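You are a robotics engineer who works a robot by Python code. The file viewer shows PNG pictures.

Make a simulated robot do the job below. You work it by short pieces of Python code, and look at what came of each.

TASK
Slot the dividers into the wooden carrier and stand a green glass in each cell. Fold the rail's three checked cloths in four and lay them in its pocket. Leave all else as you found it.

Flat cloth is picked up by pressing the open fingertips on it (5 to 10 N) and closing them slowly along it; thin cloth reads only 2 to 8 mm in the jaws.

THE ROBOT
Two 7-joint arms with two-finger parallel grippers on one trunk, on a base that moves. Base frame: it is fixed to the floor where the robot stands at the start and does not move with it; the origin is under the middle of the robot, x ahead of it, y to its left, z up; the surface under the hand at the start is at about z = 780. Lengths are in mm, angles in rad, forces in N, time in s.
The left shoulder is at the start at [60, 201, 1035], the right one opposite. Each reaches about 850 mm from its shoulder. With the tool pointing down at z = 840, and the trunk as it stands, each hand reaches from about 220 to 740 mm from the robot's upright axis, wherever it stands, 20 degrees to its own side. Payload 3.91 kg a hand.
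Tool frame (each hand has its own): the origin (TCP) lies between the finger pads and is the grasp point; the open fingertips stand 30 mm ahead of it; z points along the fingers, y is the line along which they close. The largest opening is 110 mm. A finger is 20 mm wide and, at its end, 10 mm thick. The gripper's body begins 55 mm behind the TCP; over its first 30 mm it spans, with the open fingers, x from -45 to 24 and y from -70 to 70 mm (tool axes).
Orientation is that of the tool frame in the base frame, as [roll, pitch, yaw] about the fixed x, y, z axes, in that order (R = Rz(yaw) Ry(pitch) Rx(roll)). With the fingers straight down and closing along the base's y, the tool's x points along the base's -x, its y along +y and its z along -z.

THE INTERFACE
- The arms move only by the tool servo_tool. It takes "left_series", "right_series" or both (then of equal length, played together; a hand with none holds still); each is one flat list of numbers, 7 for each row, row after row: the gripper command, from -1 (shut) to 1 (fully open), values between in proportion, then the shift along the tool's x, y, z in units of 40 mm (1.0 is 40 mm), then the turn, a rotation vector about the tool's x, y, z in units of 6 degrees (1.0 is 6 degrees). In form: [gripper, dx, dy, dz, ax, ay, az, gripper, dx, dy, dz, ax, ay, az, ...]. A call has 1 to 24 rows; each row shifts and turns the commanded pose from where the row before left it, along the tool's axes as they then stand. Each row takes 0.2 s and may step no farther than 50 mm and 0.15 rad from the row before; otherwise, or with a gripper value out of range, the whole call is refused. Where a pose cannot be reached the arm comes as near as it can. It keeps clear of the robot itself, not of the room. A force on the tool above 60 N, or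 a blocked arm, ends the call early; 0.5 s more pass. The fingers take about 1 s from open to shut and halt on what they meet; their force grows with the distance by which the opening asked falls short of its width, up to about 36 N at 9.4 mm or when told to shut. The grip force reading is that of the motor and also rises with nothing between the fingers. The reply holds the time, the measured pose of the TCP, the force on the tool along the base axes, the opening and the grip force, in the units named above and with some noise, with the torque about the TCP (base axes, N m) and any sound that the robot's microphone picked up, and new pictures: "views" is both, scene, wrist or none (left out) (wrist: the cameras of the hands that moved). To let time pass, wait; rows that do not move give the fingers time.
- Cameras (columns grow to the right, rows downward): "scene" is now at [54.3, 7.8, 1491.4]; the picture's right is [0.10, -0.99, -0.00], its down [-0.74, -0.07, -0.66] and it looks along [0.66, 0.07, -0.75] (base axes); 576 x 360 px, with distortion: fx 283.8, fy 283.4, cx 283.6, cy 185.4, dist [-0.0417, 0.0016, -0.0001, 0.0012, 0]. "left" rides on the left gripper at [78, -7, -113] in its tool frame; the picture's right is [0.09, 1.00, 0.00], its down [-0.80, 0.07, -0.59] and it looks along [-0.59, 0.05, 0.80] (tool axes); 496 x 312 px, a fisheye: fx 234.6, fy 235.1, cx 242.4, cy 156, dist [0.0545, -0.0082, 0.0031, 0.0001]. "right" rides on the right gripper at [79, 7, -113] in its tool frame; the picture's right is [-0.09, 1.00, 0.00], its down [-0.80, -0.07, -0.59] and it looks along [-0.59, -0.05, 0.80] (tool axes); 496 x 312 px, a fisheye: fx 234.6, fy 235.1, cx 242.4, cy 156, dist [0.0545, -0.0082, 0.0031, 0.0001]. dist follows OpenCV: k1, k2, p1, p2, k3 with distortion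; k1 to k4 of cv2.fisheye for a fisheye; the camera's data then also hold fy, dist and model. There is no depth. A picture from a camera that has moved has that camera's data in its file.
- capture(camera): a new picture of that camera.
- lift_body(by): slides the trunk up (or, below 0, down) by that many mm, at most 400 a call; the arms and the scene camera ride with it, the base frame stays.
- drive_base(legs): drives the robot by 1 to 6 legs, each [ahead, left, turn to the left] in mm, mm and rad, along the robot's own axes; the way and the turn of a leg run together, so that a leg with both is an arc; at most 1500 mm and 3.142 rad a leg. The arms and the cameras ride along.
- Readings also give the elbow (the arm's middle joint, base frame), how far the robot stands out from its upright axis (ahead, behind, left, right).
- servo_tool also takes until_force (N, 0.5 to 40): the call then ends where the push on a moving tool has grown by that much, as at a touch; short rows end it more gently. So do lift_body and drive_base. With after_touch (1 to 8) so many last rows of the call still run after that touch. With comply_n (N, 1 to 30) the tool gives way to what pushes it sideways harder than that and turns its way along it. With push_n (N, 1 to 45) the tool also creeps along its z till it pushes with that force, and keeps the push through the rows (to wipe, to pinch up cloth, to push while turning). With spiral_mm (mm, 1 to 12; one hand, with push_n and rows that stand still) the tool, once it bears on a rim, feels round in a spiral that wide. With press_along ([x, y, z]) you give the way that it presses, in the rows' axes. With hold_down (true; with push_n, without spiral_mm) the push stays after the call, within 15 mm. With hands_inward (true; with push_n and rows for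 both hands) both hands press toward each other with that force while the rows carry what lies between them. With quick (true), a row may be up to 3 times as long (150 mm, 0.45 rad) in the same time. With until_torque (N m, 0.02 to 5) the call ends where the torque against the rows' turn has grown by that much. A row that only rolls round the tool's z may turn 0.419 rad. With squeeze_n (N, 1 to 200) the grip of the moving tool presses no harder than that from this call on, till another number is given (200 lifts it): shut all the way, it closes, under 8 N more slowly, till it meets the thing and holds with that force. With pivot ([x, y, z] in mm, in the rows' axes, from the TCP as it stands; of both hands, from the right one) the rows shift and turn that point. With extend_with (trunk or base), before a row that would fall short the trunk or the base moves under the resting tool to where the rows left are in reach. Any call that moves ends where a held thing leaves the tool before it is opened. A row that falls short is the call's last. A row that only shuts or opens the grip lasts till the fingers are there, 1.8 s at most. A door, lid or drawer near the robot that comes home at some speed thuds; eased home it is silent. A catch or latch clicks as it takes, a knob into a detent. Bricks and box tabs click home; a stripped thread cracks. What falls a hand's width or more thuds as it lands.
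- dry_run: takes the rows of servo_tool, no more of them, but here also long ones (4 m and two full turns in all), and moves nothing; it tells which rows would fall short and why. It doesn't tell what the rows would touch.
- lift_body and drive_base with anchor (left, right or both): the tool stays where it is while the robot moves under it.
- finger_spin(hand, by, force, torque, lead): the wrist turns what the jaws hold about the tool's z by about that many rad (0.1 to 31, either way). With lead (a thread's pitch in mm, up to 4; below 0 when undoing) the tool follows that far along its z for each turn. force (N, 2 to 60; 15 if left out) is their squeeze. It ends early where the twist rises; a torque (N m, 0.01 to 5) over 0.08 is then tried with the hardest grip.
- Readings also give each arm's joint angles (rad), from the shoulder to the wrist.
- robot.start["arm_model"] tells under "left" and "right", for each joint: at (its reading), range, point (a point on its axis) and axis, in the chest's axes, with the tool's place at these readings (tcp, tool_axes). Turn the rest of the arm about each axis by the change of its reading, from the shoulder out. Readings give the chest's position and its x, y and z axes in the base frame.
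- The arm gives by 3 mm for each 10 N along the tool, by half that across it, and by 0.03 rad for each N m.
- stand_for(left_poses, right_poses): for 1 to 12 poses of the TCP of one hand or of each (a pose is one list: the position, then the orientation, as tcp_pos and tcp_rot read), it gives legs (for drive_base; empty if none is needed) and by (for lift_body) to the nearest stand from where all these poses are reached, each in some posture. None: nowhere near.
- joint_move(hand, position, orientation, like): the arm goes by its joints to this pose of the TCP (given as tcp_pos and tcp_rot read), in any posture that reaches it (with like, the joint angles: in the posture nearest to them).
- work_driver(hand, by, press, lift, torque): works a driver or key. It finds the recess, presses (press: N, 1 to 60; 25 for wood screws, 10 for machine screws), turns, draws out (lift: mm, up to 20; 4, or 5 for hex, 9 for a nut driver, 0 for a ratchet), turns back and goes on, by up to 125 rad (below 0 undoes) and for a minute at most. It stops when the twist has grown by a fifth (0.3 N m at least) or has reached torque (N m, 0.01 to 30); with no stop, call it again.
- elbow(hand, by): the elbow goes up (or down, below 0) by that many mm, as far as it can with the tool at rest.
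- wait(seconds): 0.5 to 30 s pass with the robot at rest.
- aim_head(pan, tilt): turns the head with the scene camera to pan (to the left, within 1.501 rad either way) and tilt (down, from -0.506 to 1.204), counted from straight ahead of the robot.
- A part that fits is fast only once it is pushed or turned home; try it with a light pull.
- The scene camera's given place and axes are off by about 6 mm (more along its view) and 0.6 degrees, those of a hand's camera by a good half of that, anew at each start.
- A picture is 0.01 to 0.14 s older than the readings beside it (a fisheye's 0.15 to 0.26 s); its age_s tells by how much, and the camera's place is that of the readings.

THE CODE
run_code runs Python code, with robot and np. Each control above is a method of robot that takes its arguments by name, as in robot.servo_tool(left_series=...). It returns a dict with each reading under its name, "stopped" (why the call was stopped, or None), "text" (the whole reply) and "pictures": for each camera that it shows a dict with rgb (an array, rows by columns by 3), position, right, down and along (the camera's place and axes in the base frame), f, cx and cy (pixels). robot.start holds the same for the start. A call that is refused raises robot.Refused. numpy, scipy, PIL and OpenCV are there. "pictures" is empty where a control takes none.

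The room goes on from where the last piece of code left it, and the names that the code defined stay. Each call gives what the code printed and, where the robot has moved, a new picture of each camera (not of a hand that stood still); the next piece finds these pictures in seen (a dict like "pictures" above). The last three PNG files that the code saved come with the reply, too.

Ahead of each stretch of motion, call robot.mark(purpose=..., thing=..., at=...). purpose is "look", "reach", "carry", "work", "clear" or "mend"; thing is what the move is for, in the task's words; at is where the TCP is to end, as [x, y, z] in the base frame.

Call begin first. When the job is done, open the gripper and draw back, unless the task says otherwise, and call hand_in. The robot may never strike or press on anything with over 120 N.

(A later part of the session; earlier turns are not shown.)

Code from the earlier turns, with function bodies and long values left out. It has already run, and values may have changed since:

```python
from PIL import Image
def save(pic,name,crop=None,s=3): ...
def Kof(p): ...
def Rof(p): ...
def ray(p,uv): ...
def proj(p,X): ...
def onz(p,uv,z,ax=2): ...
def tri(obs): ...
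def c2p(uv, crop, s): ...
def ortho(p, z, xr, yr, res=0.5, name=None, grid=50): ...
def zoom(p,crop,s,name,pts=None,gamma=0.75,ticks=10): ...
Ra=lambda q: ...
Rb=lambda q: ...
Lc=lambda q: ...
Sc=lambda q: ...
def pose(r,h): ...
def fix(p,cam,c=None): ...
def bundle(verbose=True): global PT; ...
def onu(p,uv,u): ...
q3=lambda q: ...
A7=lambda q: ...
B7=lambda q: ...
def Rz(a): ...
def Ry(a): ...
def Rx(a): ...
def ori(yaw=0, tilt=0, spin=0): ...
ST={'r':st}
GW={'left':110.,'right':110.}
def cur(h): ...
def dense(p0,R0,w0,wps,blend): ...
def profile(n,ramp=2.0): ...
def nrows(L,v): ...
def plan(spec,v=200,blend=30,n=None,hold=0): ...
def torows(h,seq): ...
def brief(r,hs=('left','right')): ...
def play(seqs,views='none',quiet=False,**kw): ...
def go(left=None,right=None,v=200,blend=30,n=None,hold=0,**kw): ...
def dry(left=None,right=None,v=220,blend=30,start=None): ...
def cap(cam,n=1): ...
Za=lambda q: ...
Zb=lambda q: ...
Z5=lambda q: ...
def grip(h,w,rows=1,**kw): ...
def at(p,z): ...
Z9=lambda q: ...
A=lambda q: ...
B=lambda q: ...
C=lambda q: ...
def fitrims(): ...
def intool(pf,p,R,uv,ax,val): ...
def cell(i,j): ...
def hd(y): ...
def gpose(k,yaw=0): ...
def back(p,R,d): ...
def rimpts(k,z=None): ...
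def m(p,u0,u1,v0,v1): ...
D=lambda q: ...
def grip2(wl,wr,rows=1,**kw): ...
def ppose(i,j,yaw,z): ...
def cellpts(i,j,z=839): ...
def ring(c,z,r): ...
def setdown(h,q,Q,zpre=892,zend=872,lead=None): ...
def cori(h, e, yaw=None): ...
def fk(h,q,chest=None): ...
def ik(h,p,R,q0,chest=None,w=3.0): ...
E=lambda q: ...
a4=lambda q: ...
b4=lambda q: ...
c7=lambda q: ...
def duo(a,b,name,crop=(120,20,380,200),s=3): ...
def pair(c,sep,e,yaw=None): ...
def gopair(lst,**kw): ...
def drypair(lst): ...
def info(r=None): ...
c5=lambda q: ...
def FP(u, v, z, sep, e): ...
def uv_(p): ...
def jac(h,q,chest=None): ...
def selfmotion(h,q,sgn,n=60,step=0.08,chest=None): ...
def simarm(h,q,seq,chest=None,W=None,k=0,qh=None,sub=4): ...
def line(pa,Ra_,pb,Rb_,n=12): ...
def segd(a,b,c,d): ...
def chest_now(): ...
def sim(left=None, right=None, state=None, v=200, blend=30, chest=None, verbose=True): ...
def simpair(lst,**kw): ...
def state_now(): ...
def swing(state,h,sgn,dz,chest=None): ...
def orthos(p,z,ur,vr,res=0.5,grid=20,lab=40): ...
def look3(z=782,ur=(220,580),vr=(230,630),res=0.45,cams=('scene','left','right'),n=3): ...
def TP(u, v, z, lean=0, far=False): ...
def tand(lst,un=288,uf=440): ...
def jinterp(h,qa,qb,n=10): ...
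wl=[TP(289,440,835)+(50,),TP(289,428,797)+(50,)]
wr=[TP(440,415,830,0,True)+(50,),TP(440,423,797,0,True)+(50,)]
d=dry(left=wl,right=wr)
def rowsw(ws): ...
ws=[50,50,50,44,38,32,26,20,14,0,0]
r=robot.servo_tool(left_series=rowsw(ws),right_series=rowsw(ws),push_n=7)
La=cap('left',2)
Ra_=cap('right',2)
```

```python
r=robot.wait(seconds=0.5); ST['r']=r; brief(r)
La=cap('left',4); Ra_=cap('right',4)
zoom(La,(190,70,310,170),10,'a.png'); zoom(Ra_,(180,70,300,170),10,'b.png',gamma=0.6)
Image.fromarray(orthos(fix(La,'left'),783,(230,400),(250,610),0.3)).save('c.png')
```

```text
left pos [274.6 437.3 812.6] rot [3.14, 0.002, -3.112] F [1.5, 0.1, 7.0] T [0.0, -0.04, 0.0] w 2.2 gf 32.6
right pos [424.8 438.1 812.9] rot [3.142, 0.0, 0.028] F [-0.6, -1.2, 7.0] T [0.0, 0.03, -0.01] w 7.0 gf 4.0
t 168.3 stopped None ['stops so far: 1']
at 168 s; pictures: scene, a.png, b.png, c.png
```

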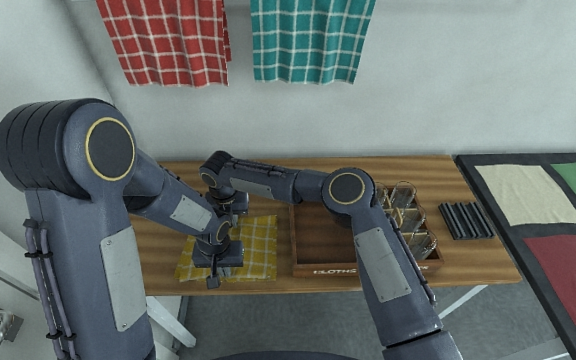

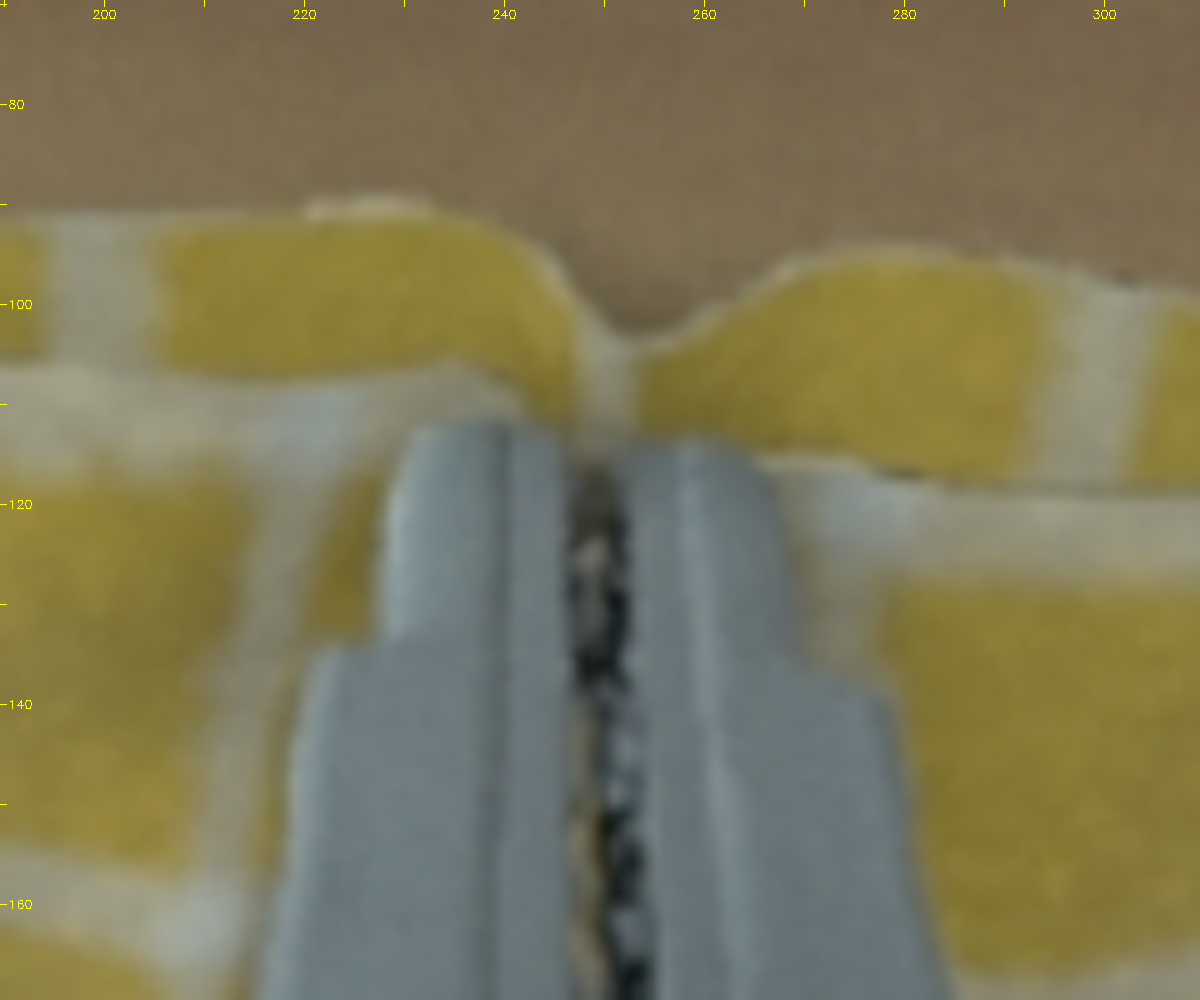

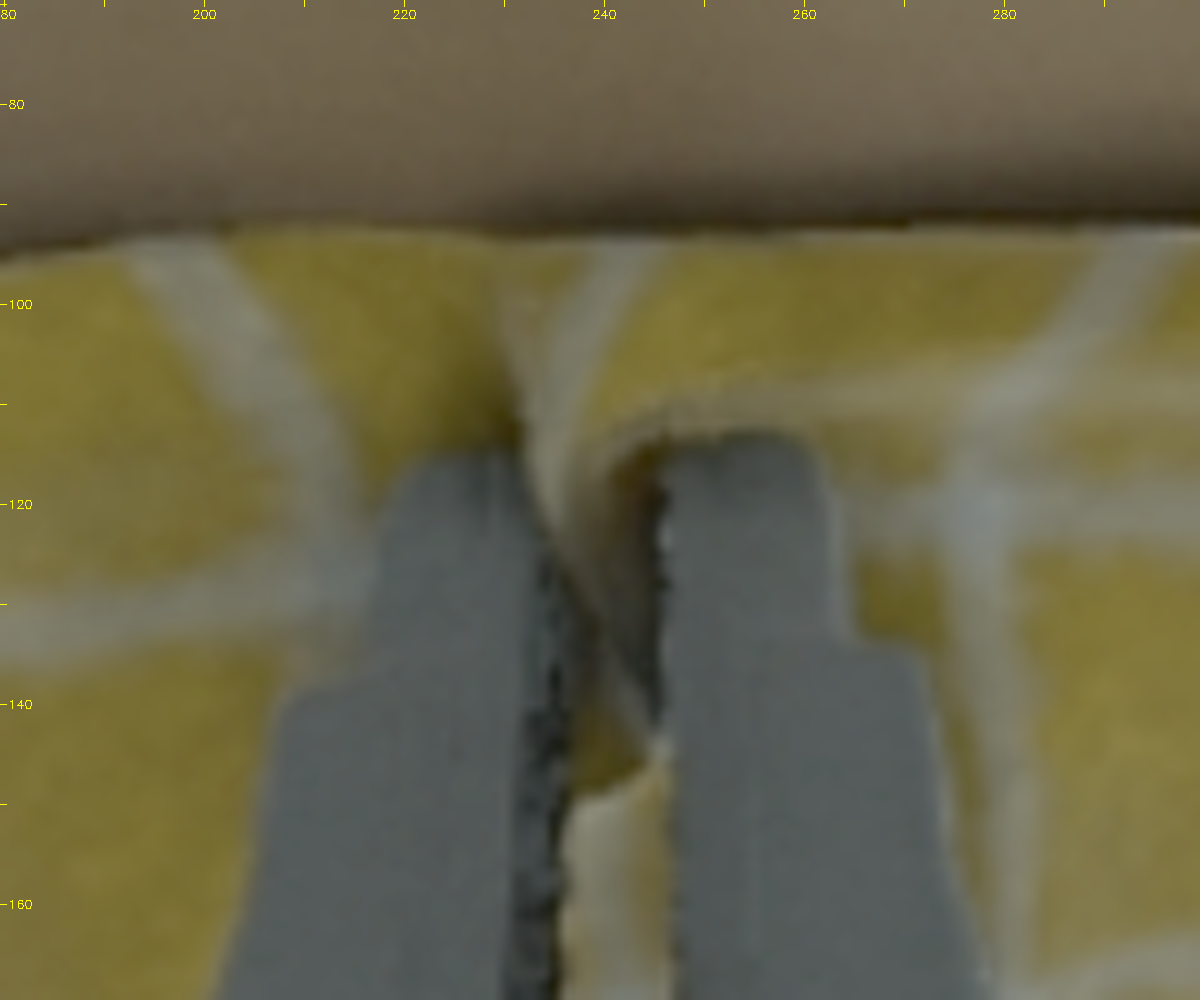

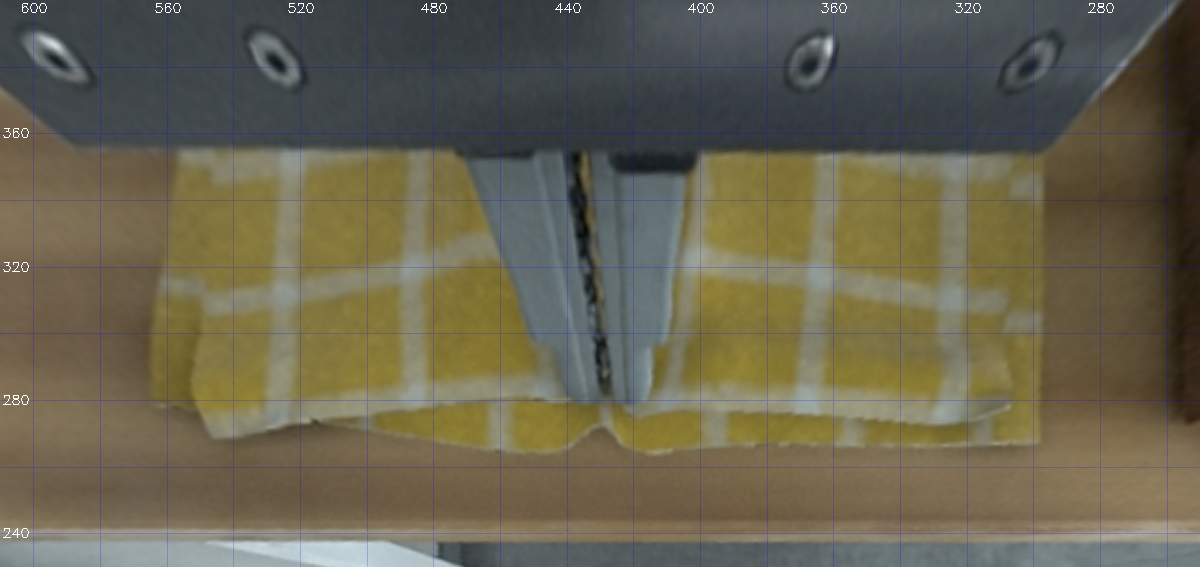

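```python
r=grip2(None,0,rows=2)
```

```text
right pos [424.8 438.1 812.8] rot [3.142, 0.0, 0.028] F [-0.7, -0.9, 6.7] T [-0.04, 0.02, -0.01] w 7.0 gf 3.7
t 168.8 stopped None ["right joints allow a turn about the tool's z of: [5.585, -0.873]", 'stops so far: 1']
at 169 s; pictures: scene
```

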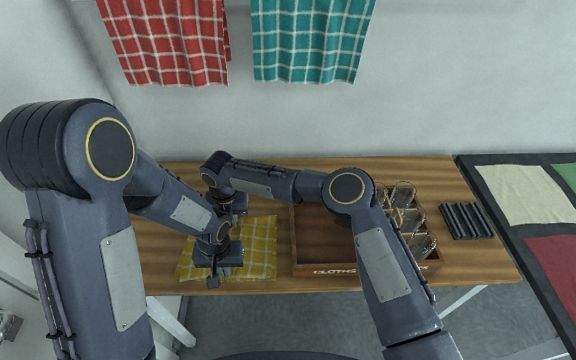

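```python
robot.mark(purpose="work",thing="yellow checked cloth",at=[425,438,855])
r=go(left=[TP(289,428,825)+(0,)],right=[TP(440,423,825,0,True)+(0,)],v=60,hold=1)
La=cap('left',3); Ra_=cap('right',3); duo(La,Ra_,'a.png',crop=(70,40,430,200),s=2.6)
```

```text
left pos [273.9 438.5 851.9] rot [3.14, -0.003, -3.103] F [0.1, 0.0, 0.0] T [0.0, 0.0, -0.01] w 2.2 gf 32.1
right pos [425.7 437.5 852.1] rot [3.14, 0.002, 0.037] F [-0.1, 0.0, -0.2] T [0.01, 0.02, 0.01] w 2.2 gf 31.4
t 170.9 stopped None ["left joints allow a turn about the tool's z of: [4.189, -3.84]", "right joints allow a turn about the tool's z of: [5.585, -0.873]", 'stops so far: 1']
at 171 s; pictures: scene, right, left, a.png
```

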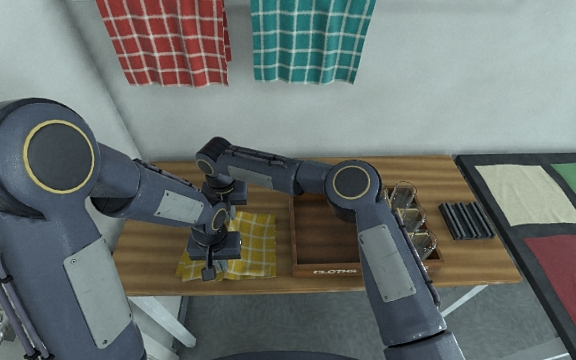

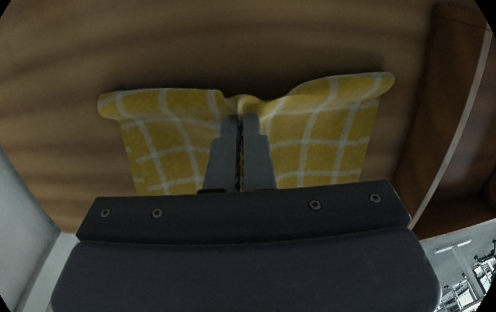

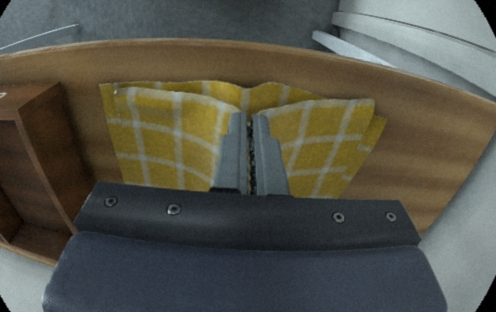

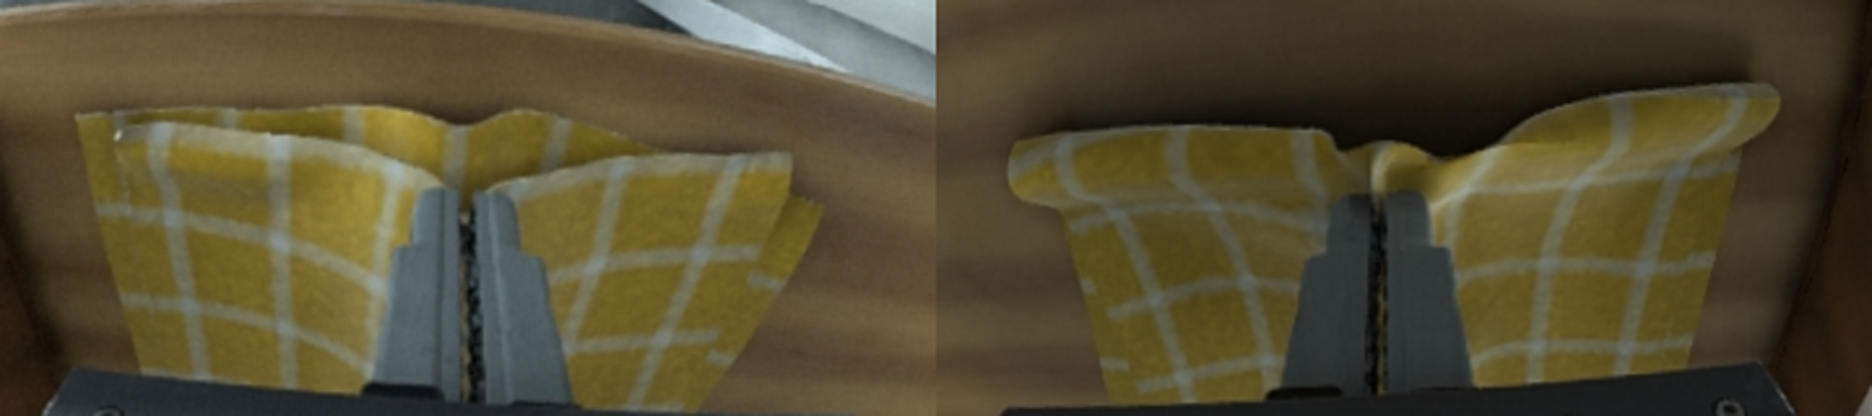

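```python
Image.fromarray(orthos(fix(La,'left'),783,(230,420),(250,610),0.3)).save('a.png')
Image.fromarray(orthos(fix(Ra_,'right'),783,(330,520),(250,610),0.3)).save('b.png')
Sa=cap('scene',4); zoom(Sa,(165,195,295,295),10,'c.png')
```

```text
at 171 s; pictures: a.png, b.png, c.png
```

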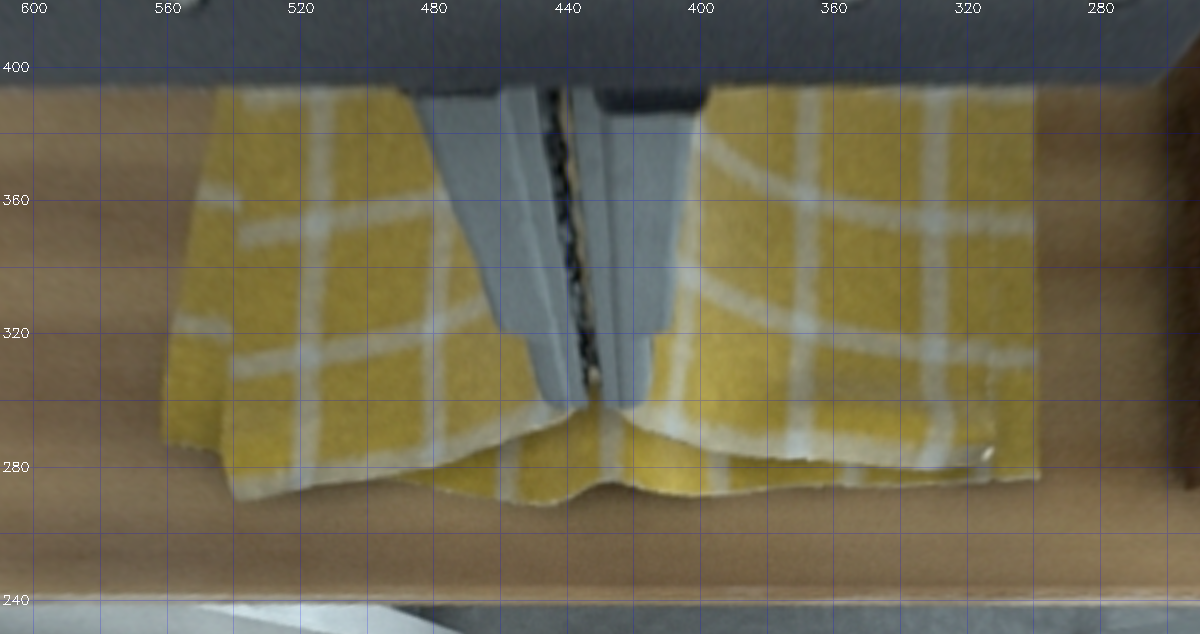

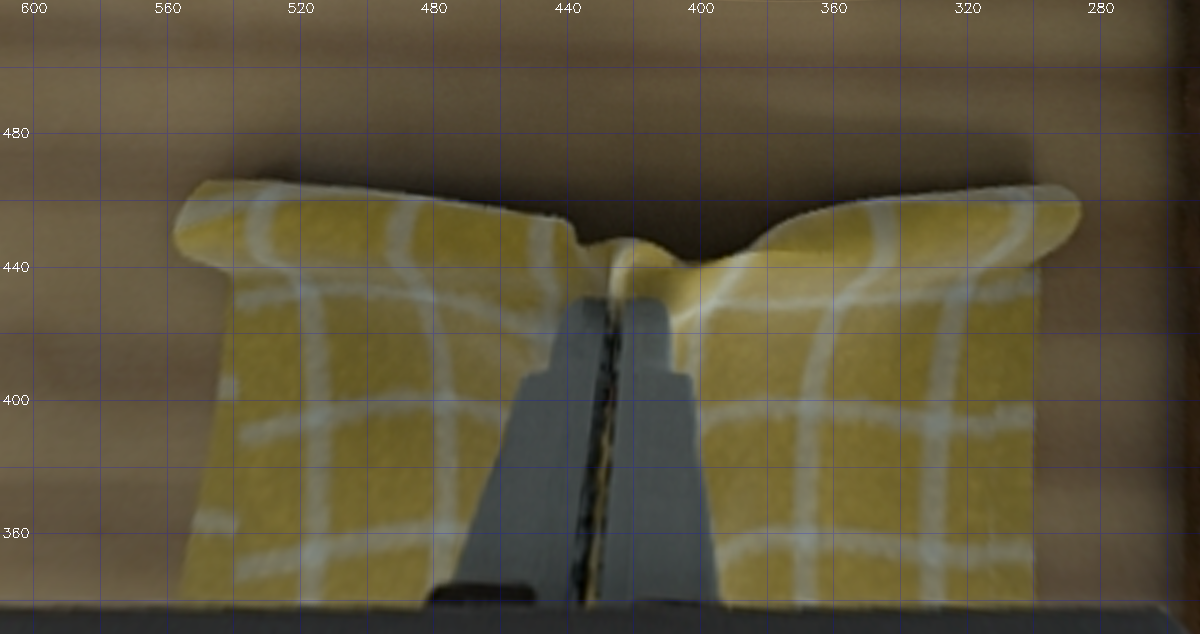

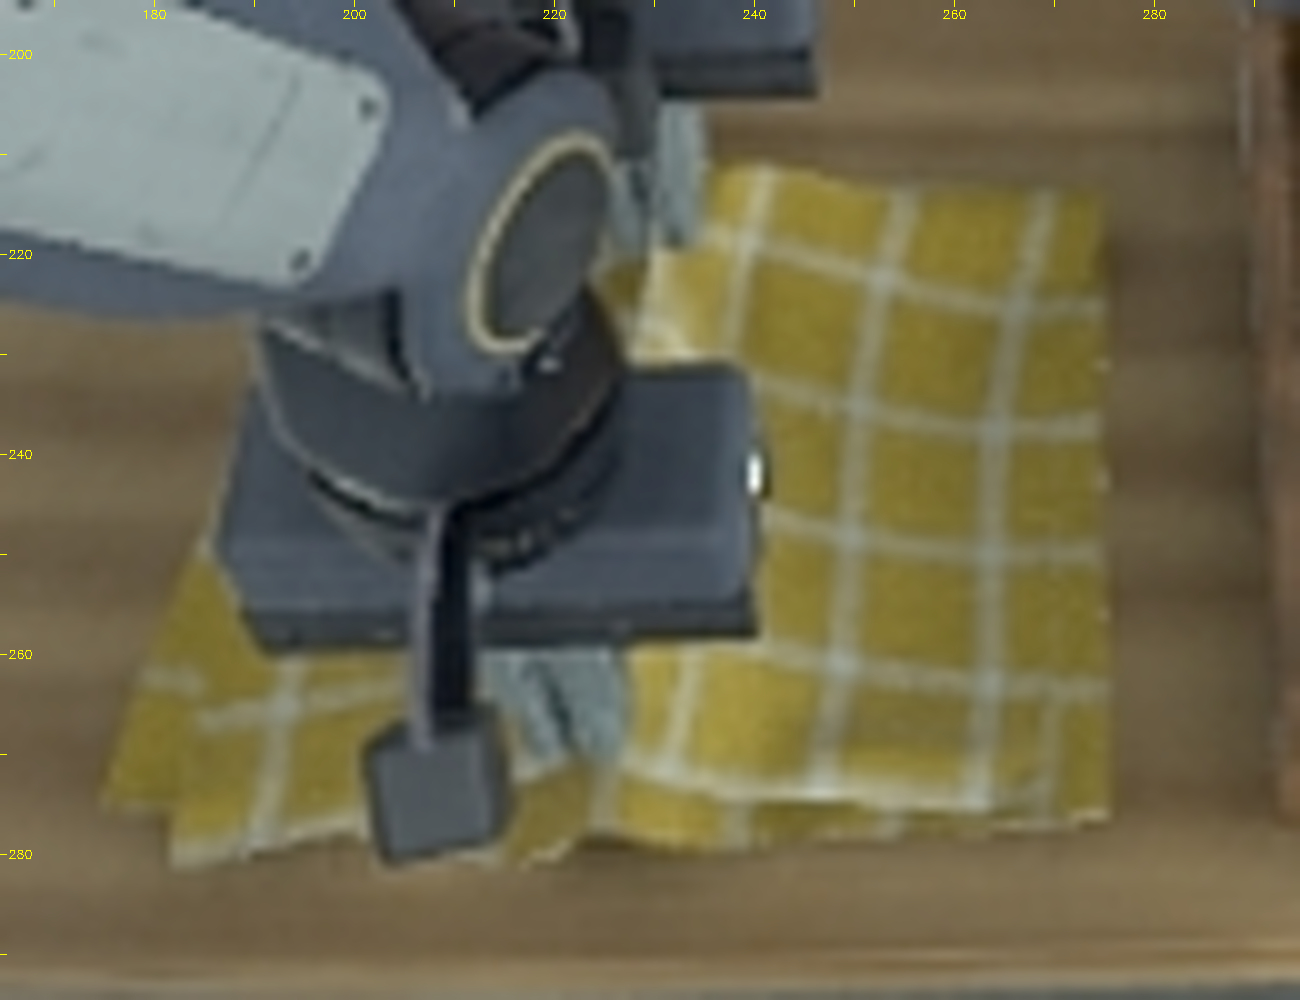

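```python
robot.mark(purpose="mend",thing="yellow checked cloth",at=TP(281,427,800)[0].tolist())
r=go(left=[TP(305,428,790)+(0,)],v=90)
r=grip('left',26)
r=go(left=[TP(303,428,822)+(26,),TP(279,427,820)+(50,),TP(279,427,800)+(50,)],v=110,blend=10,hold=1)
La=cap('left',3)
Image.fromarray(orthos(fix(La,'left'),783,(230,400),(250,610),0.3)).save('a.png'); zoom(La,(150,60,350,190),7,'b.png')
```

```text
left pos [291.  438.  819.5] rot [3.14, -0.003, -3.103] F [0.0, -0.2, 0.3] T [0.02, 0.01, -0.02] w 2.2 gf 31.5
t 171.9 stopped None ["left joints allow a turn about the tool's z of: [4.189, -3.84]", 'stops so far: 1']
left pos [290.7 438.2 819.2] rot [3.142, -0.003, -3.114] F [0.0, -0.3, -0.1] T [0.03, -0.01, 0.01] w 26.3 gf 0.1
t 172.8 stopped None ["left joints allow a turn about the tool's z of: [4.189, -3.84]", 'stops so far: 1']
left pos [264.  436.6 829.7] rot [-3.14, 0.0, -3.103] F [0.2, -0.2, 0.2] T [0.02, 0.03, 0.01] w 50.4 gf 0.0
t 174.4 stopped None ["left joints allow a turn about the tool's z of: [4.189, -3.84]", 'stops so far: 1']
at 174 s; pictures: scene, left, a.png, b.png
```

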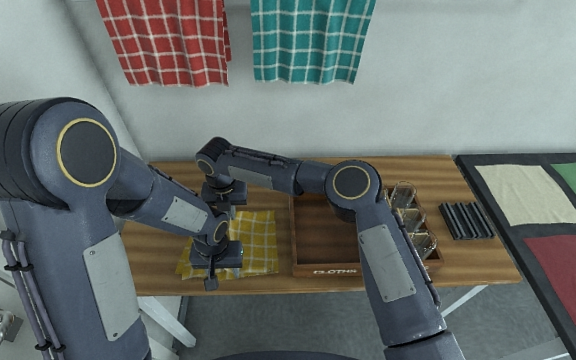

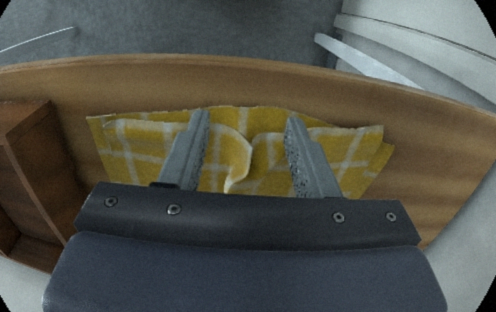

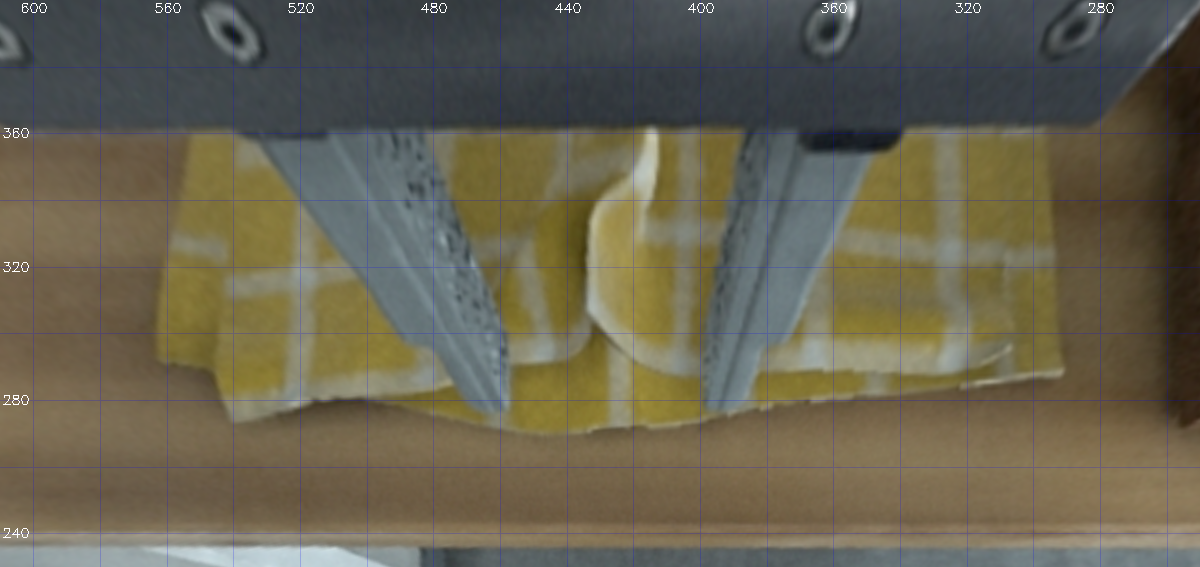

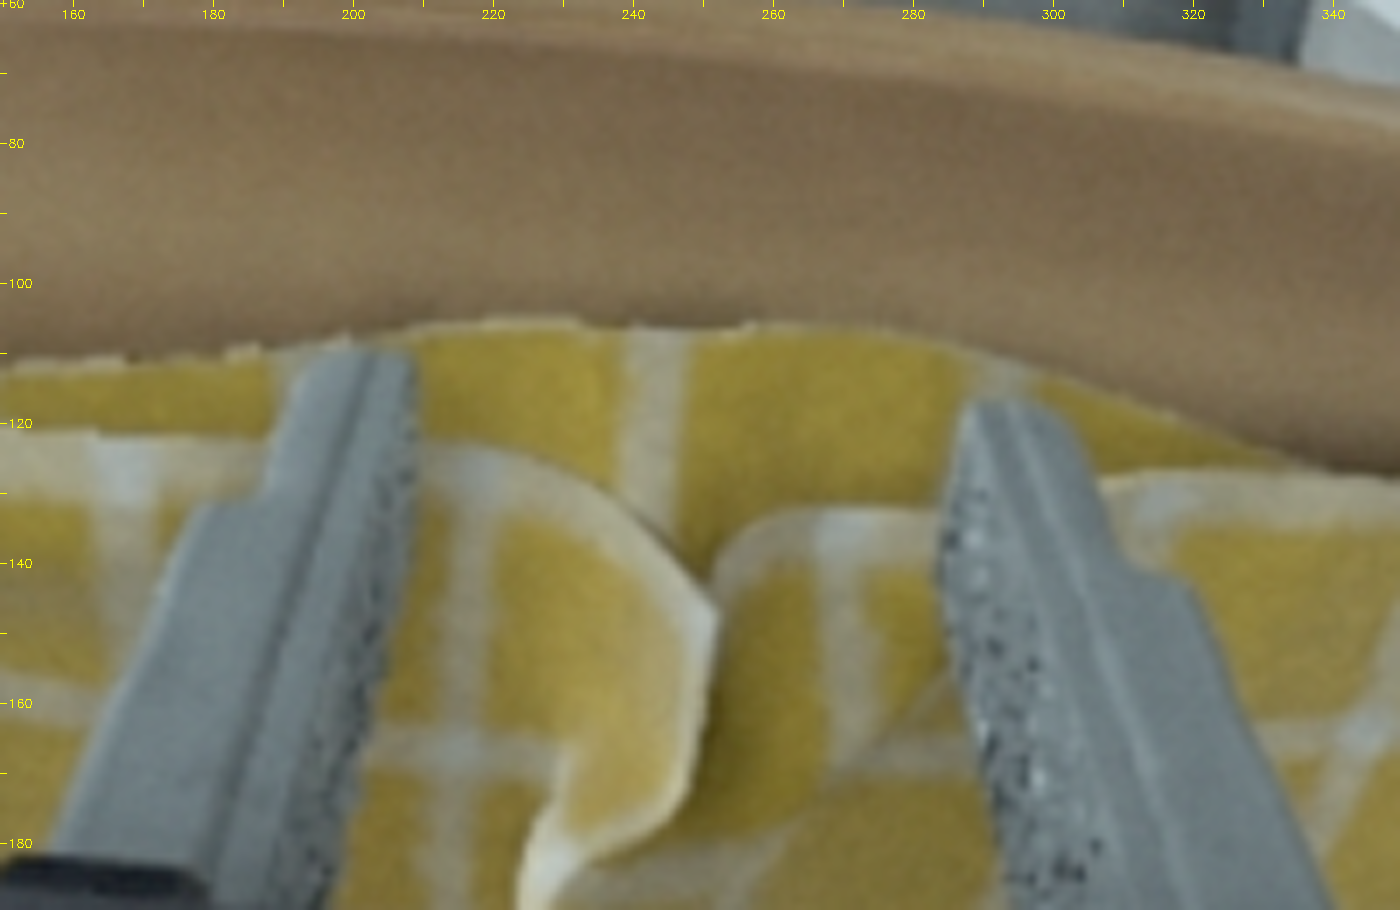

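```python
r=go(left=[TP(283,425,787)+(50,)],v=80)
ws=[50]*5+[41,32,23,14,0,0]
r=robot.servo_tool(left_series=rowsw(ws),push_n=7); ST['r']=r; GW['left']=0; brief(r)
La=cap('left',3)
Image.fromarray(orthos(fix(La,'left'),783,(230,400),(250,610),0.3)).save('a.png'); zoom(La,(150,60,350,190),7,'b.png')
```

```text
left pos [268.9 434.6 817. ] rot [3.142, -0.002, -3.103] F [0.2, 0.0, 0.4] T [0.0, 0.01, -0.01] w 50.4 gf 0.0
t 175.0 stopped None ["left joints allow a turn about the tool's z of: [4.189, -3.84]", 'stops so far: 1']
left pos [269.  434.1 812.6] rot [3.142, 0.003, -3.103] F [-0.3, 1.1, 5.1] T [0.02, -0.04, 0.02] w 2.8 gf 35.8
right pos [425.7 437.5 851.8] rot [3.14, 0.002, 0.037] F [0.3, -0.1, -0.1] T [0.03, 0.05, 0.0] w 2.2 gf 31.6
t 179.0 stopped None ["left joints allow a turn about the tool's z of: [4.189, -3.84]", 'stops so far: 1']
at 179 s; pictures: scene, left, a.png, b.png
```

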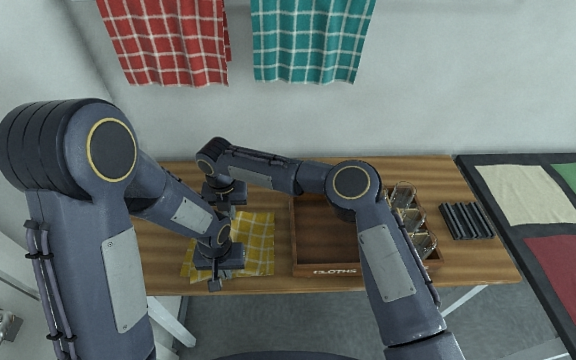

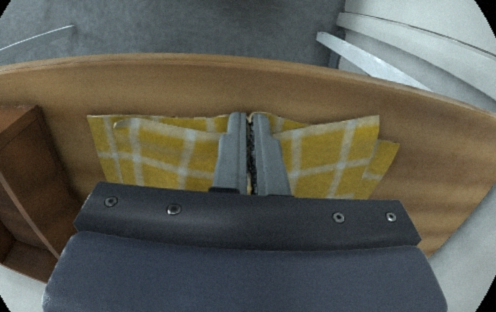

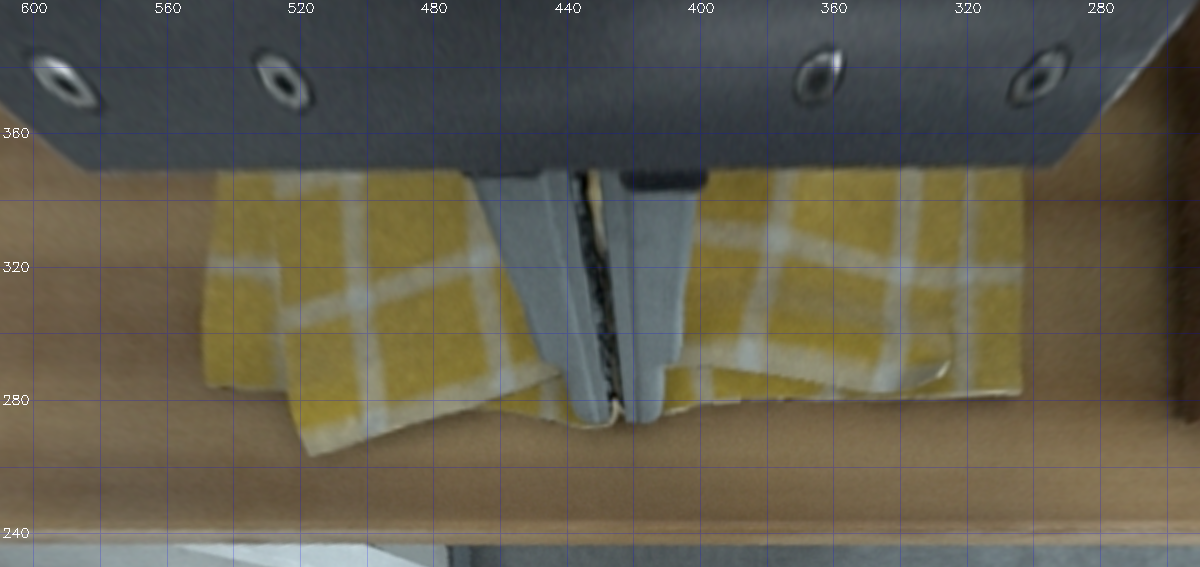

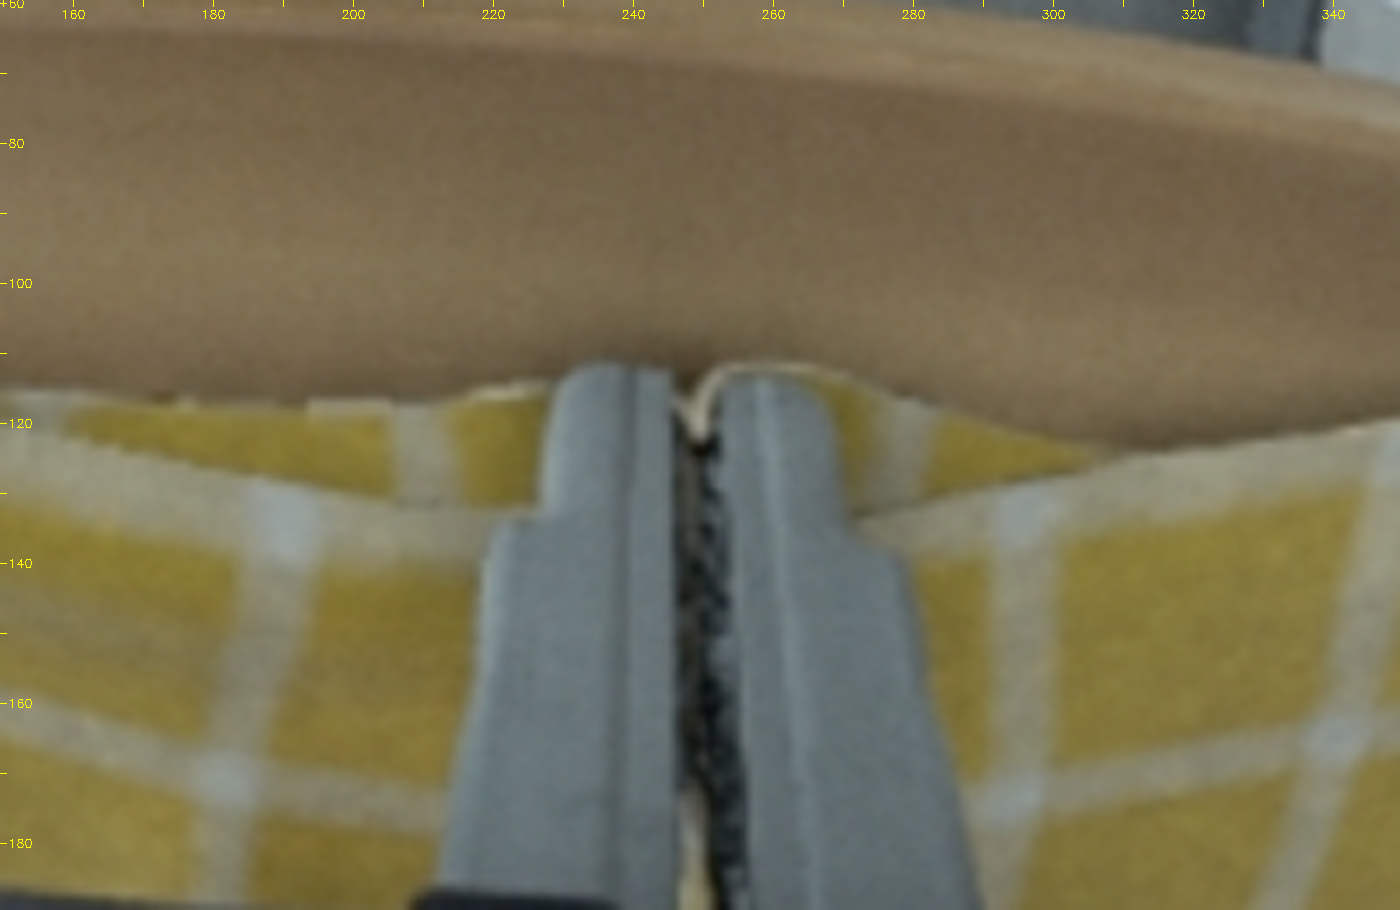

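```python
UN,UF=283,440
w=tand([(0,424,850,0,0,0),(8,415,965,6,-6,0)],UN,UF)
sim(**w); d=dry(**w)
if 'every row' in d['text']:
    robot.mark(purpose="work",thing="yellow checked cloth",at=w['right'][-1][0].tolist())
    r=go(**w,v=100,blend=20,hold=1); info()
```

```text
l q [-0.49, 0.22, -0.26, 2.0, -0.22, 1.0, 0.41] minmargin 0.49 j4 E [30.0, 561.0, 1357.0] Ey[493,561] Ezmin 1316 Exmax 152 W [275.0, 449.0, 1199.0] dqmax 0.12 err 1
  r q [-0.34, 1.27, 0.99, 0.82, -1.07, 1.59, -2.16] minmargin 0.41 j6 E [268.0, 143.0, 1165.0] Ey[143,164] Ezmin 1109 Exmax 281 W [433.0, 406.0, 1200.0] dqmax 0.04 err 2
  arms apart 141, rows 7
every row is in reach
left pos [276.5 427.6 992.5] rot [-3.042, -0.003, -3.112] F [0.0, -0.2, -0.2] T [0.04, -0.01, 0.0] w 2.8 gf 35.7
right pos [433.8 426.4 994.7] rot [-3.037, 0.002, 0.038] F [-0.1, -0.2, -0.3] T [0.02, 0.02, -0.01] w 2.2 gf 31.4
t 181.8 stopped None ["left joints allow a turn about the tool's z of: [3.491, -3.84]", "right joints allow a turn about the tool's z of: [5.411, -0.873]", 'stops so far: 1']
J [-0.487, 0.225, -0.25, 2.002, -0.227, 0.993, 0.407] [-0.337, 1.269, 0.977, 0.822, -1.063, 1.59, -2.169] E [31.0, 560.0, 1357.0] [267.0, 142.0, 1167.0] base [-94.0, 275.3, -0.003] out [630.0, 290.0, 350.0, 290.0] chest [-94.9, 279.7, 1035.4]
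at 182 s; pictures: scene, right, left
```

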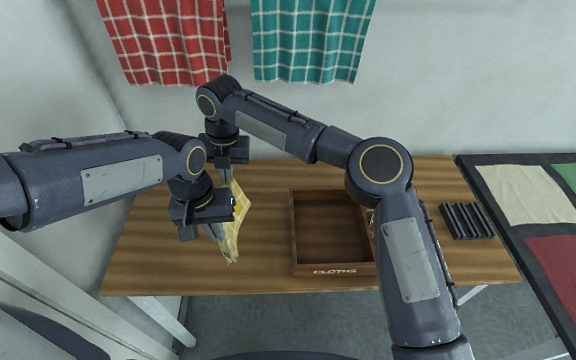

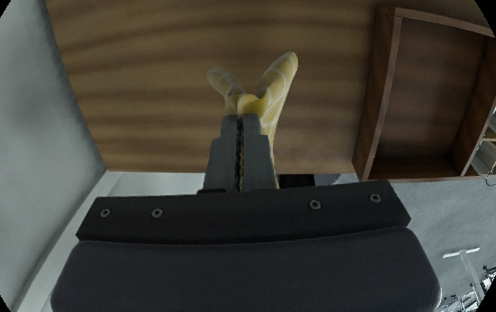

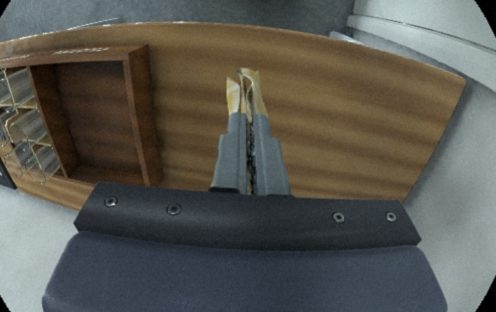

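```python
La=cap('left',4); Ra_=cap('right',4); Sa=cap('scene',4)
zoom(La,(200,50,300,140),10,'a.png'); zoom(Ra_,(190,35,320,195),6,'b.png'); zoom(Sa,(190,160,280,275),9,'c.png')
```

```text
at 183 s; pictures: a.png, b.png, c.png
```

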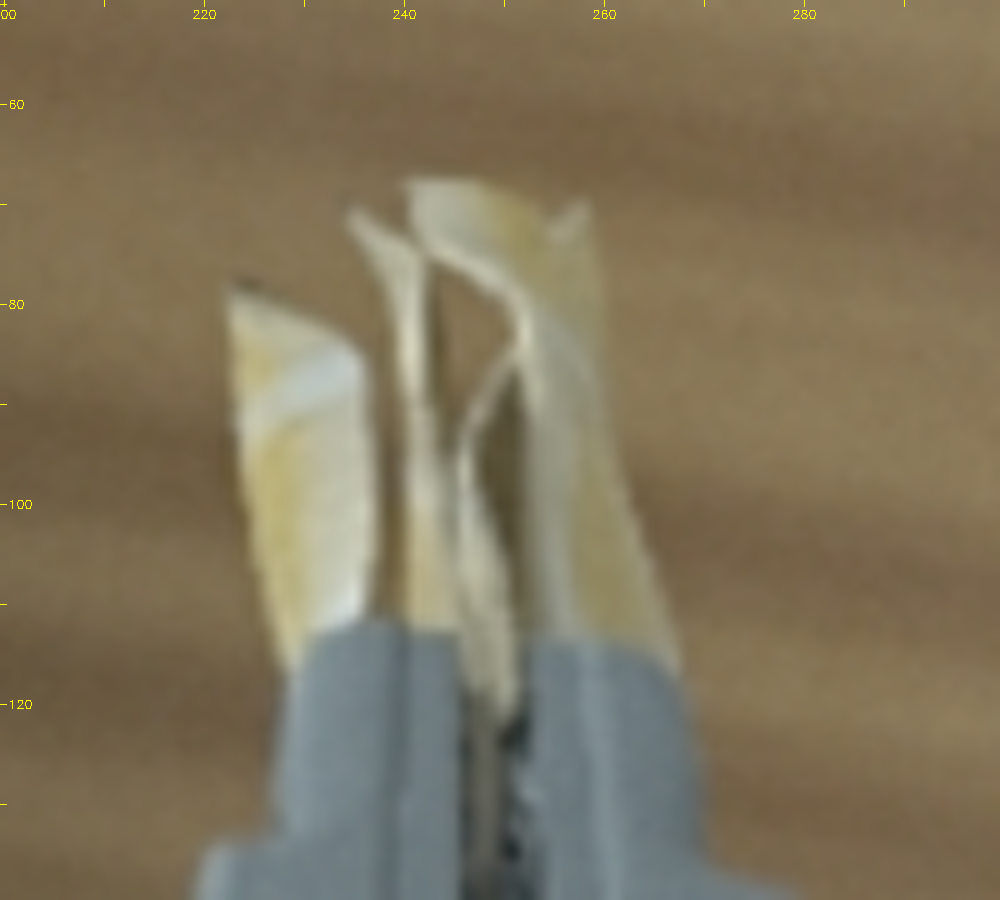

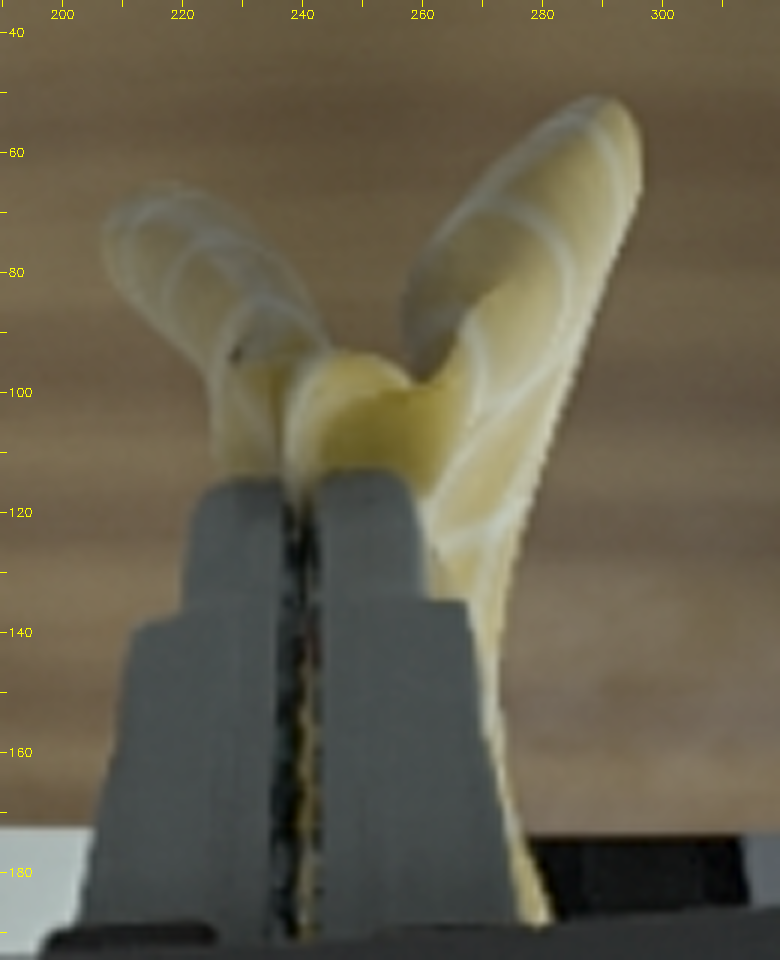

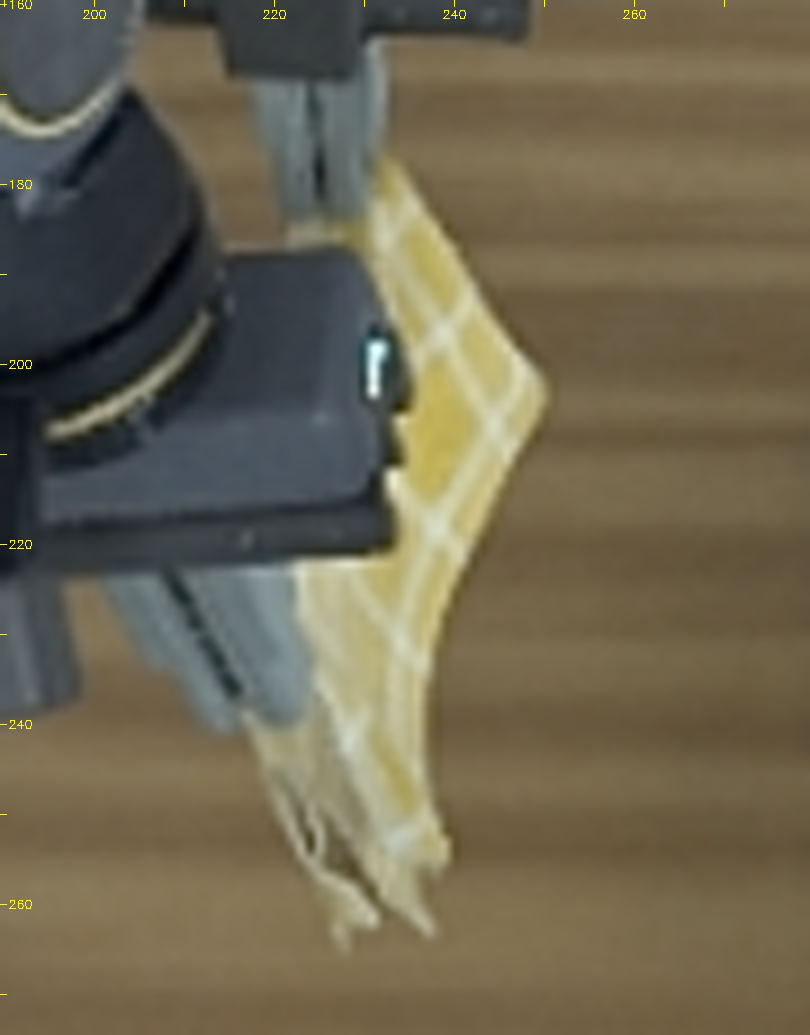

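```python
Lf_=fix(La,'left'); Rf_=fix(Ra_,'right'); Sf_=fix(Sa,'scene')
za=lambda q:c2p(q,(200,50),10); zb=lambda q:c2p(q,(190,35),6); zc=lambda q:c2p(q,(190,160),9)
for nm,o in {'inner R':[(Lf_,za((352,210))),(Sf_,zc((436,935)))],'outer R':[(Lf_,za((232,290))),(Sf_,zc((450,865)))],'inner L':[(Lf_,za((585,202))),(Sf_,zc((345,950)))],'outer L':[(Lf_,za((408,182))),(Sf_,zc((378,920)))],'far R':[(Rf_,zb((625,115))),(Sf_,zc((548,385)))]}.items():
    X,e=tri(o); print(nm,uv_(X),e)
print('far L',uv_(onz(Rf_,zb((125,205)),850)))
w3=tand([(25,330,1000,12,-12,0),(32,105,995,18,-18,0)],UN,UF)
s3=sim(**w3); d=dry(**w3)
```

```text
inner R [289.4 388.9 838. ] [0.22, 0.11]
outer R [289.4 381.1 875.5] [1.58, 0.7]
inner L [287.1 414.7 834.1] [0.87, 0.42]
outer L [275.6 398.4 875.2] [0.6, 0.26]
far R [471.2 366.9 847.3] [1.65, 0.63]
far L [459.2 461.4 850. ]
  l q [-0.81, 0.73, -0.05, 1.45, 0.0, 0.98, 0.8] minmargin 0.67 j4 E [120.0, 414.0, 1328.0] Ey[413,558] Ezmin 1327 Exmax 120 W [307.0, 189.0, 1219.0] dqmax 0.08 err 2
  r q [0.49, 0.95, 1.21, 1.18, -0.89, 1.55, -2.62] minmargin 0.39 j7 E [205.0, -111.0, 1176.0] Ey[-111,126] Ezmin 1170 Exmax 269 W [469.0, 49.0, 1219.0] dqmax 0.11 err 2
  arms apart 158, rows 10
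every row is in reach
at 183 s; pictures: scene
```

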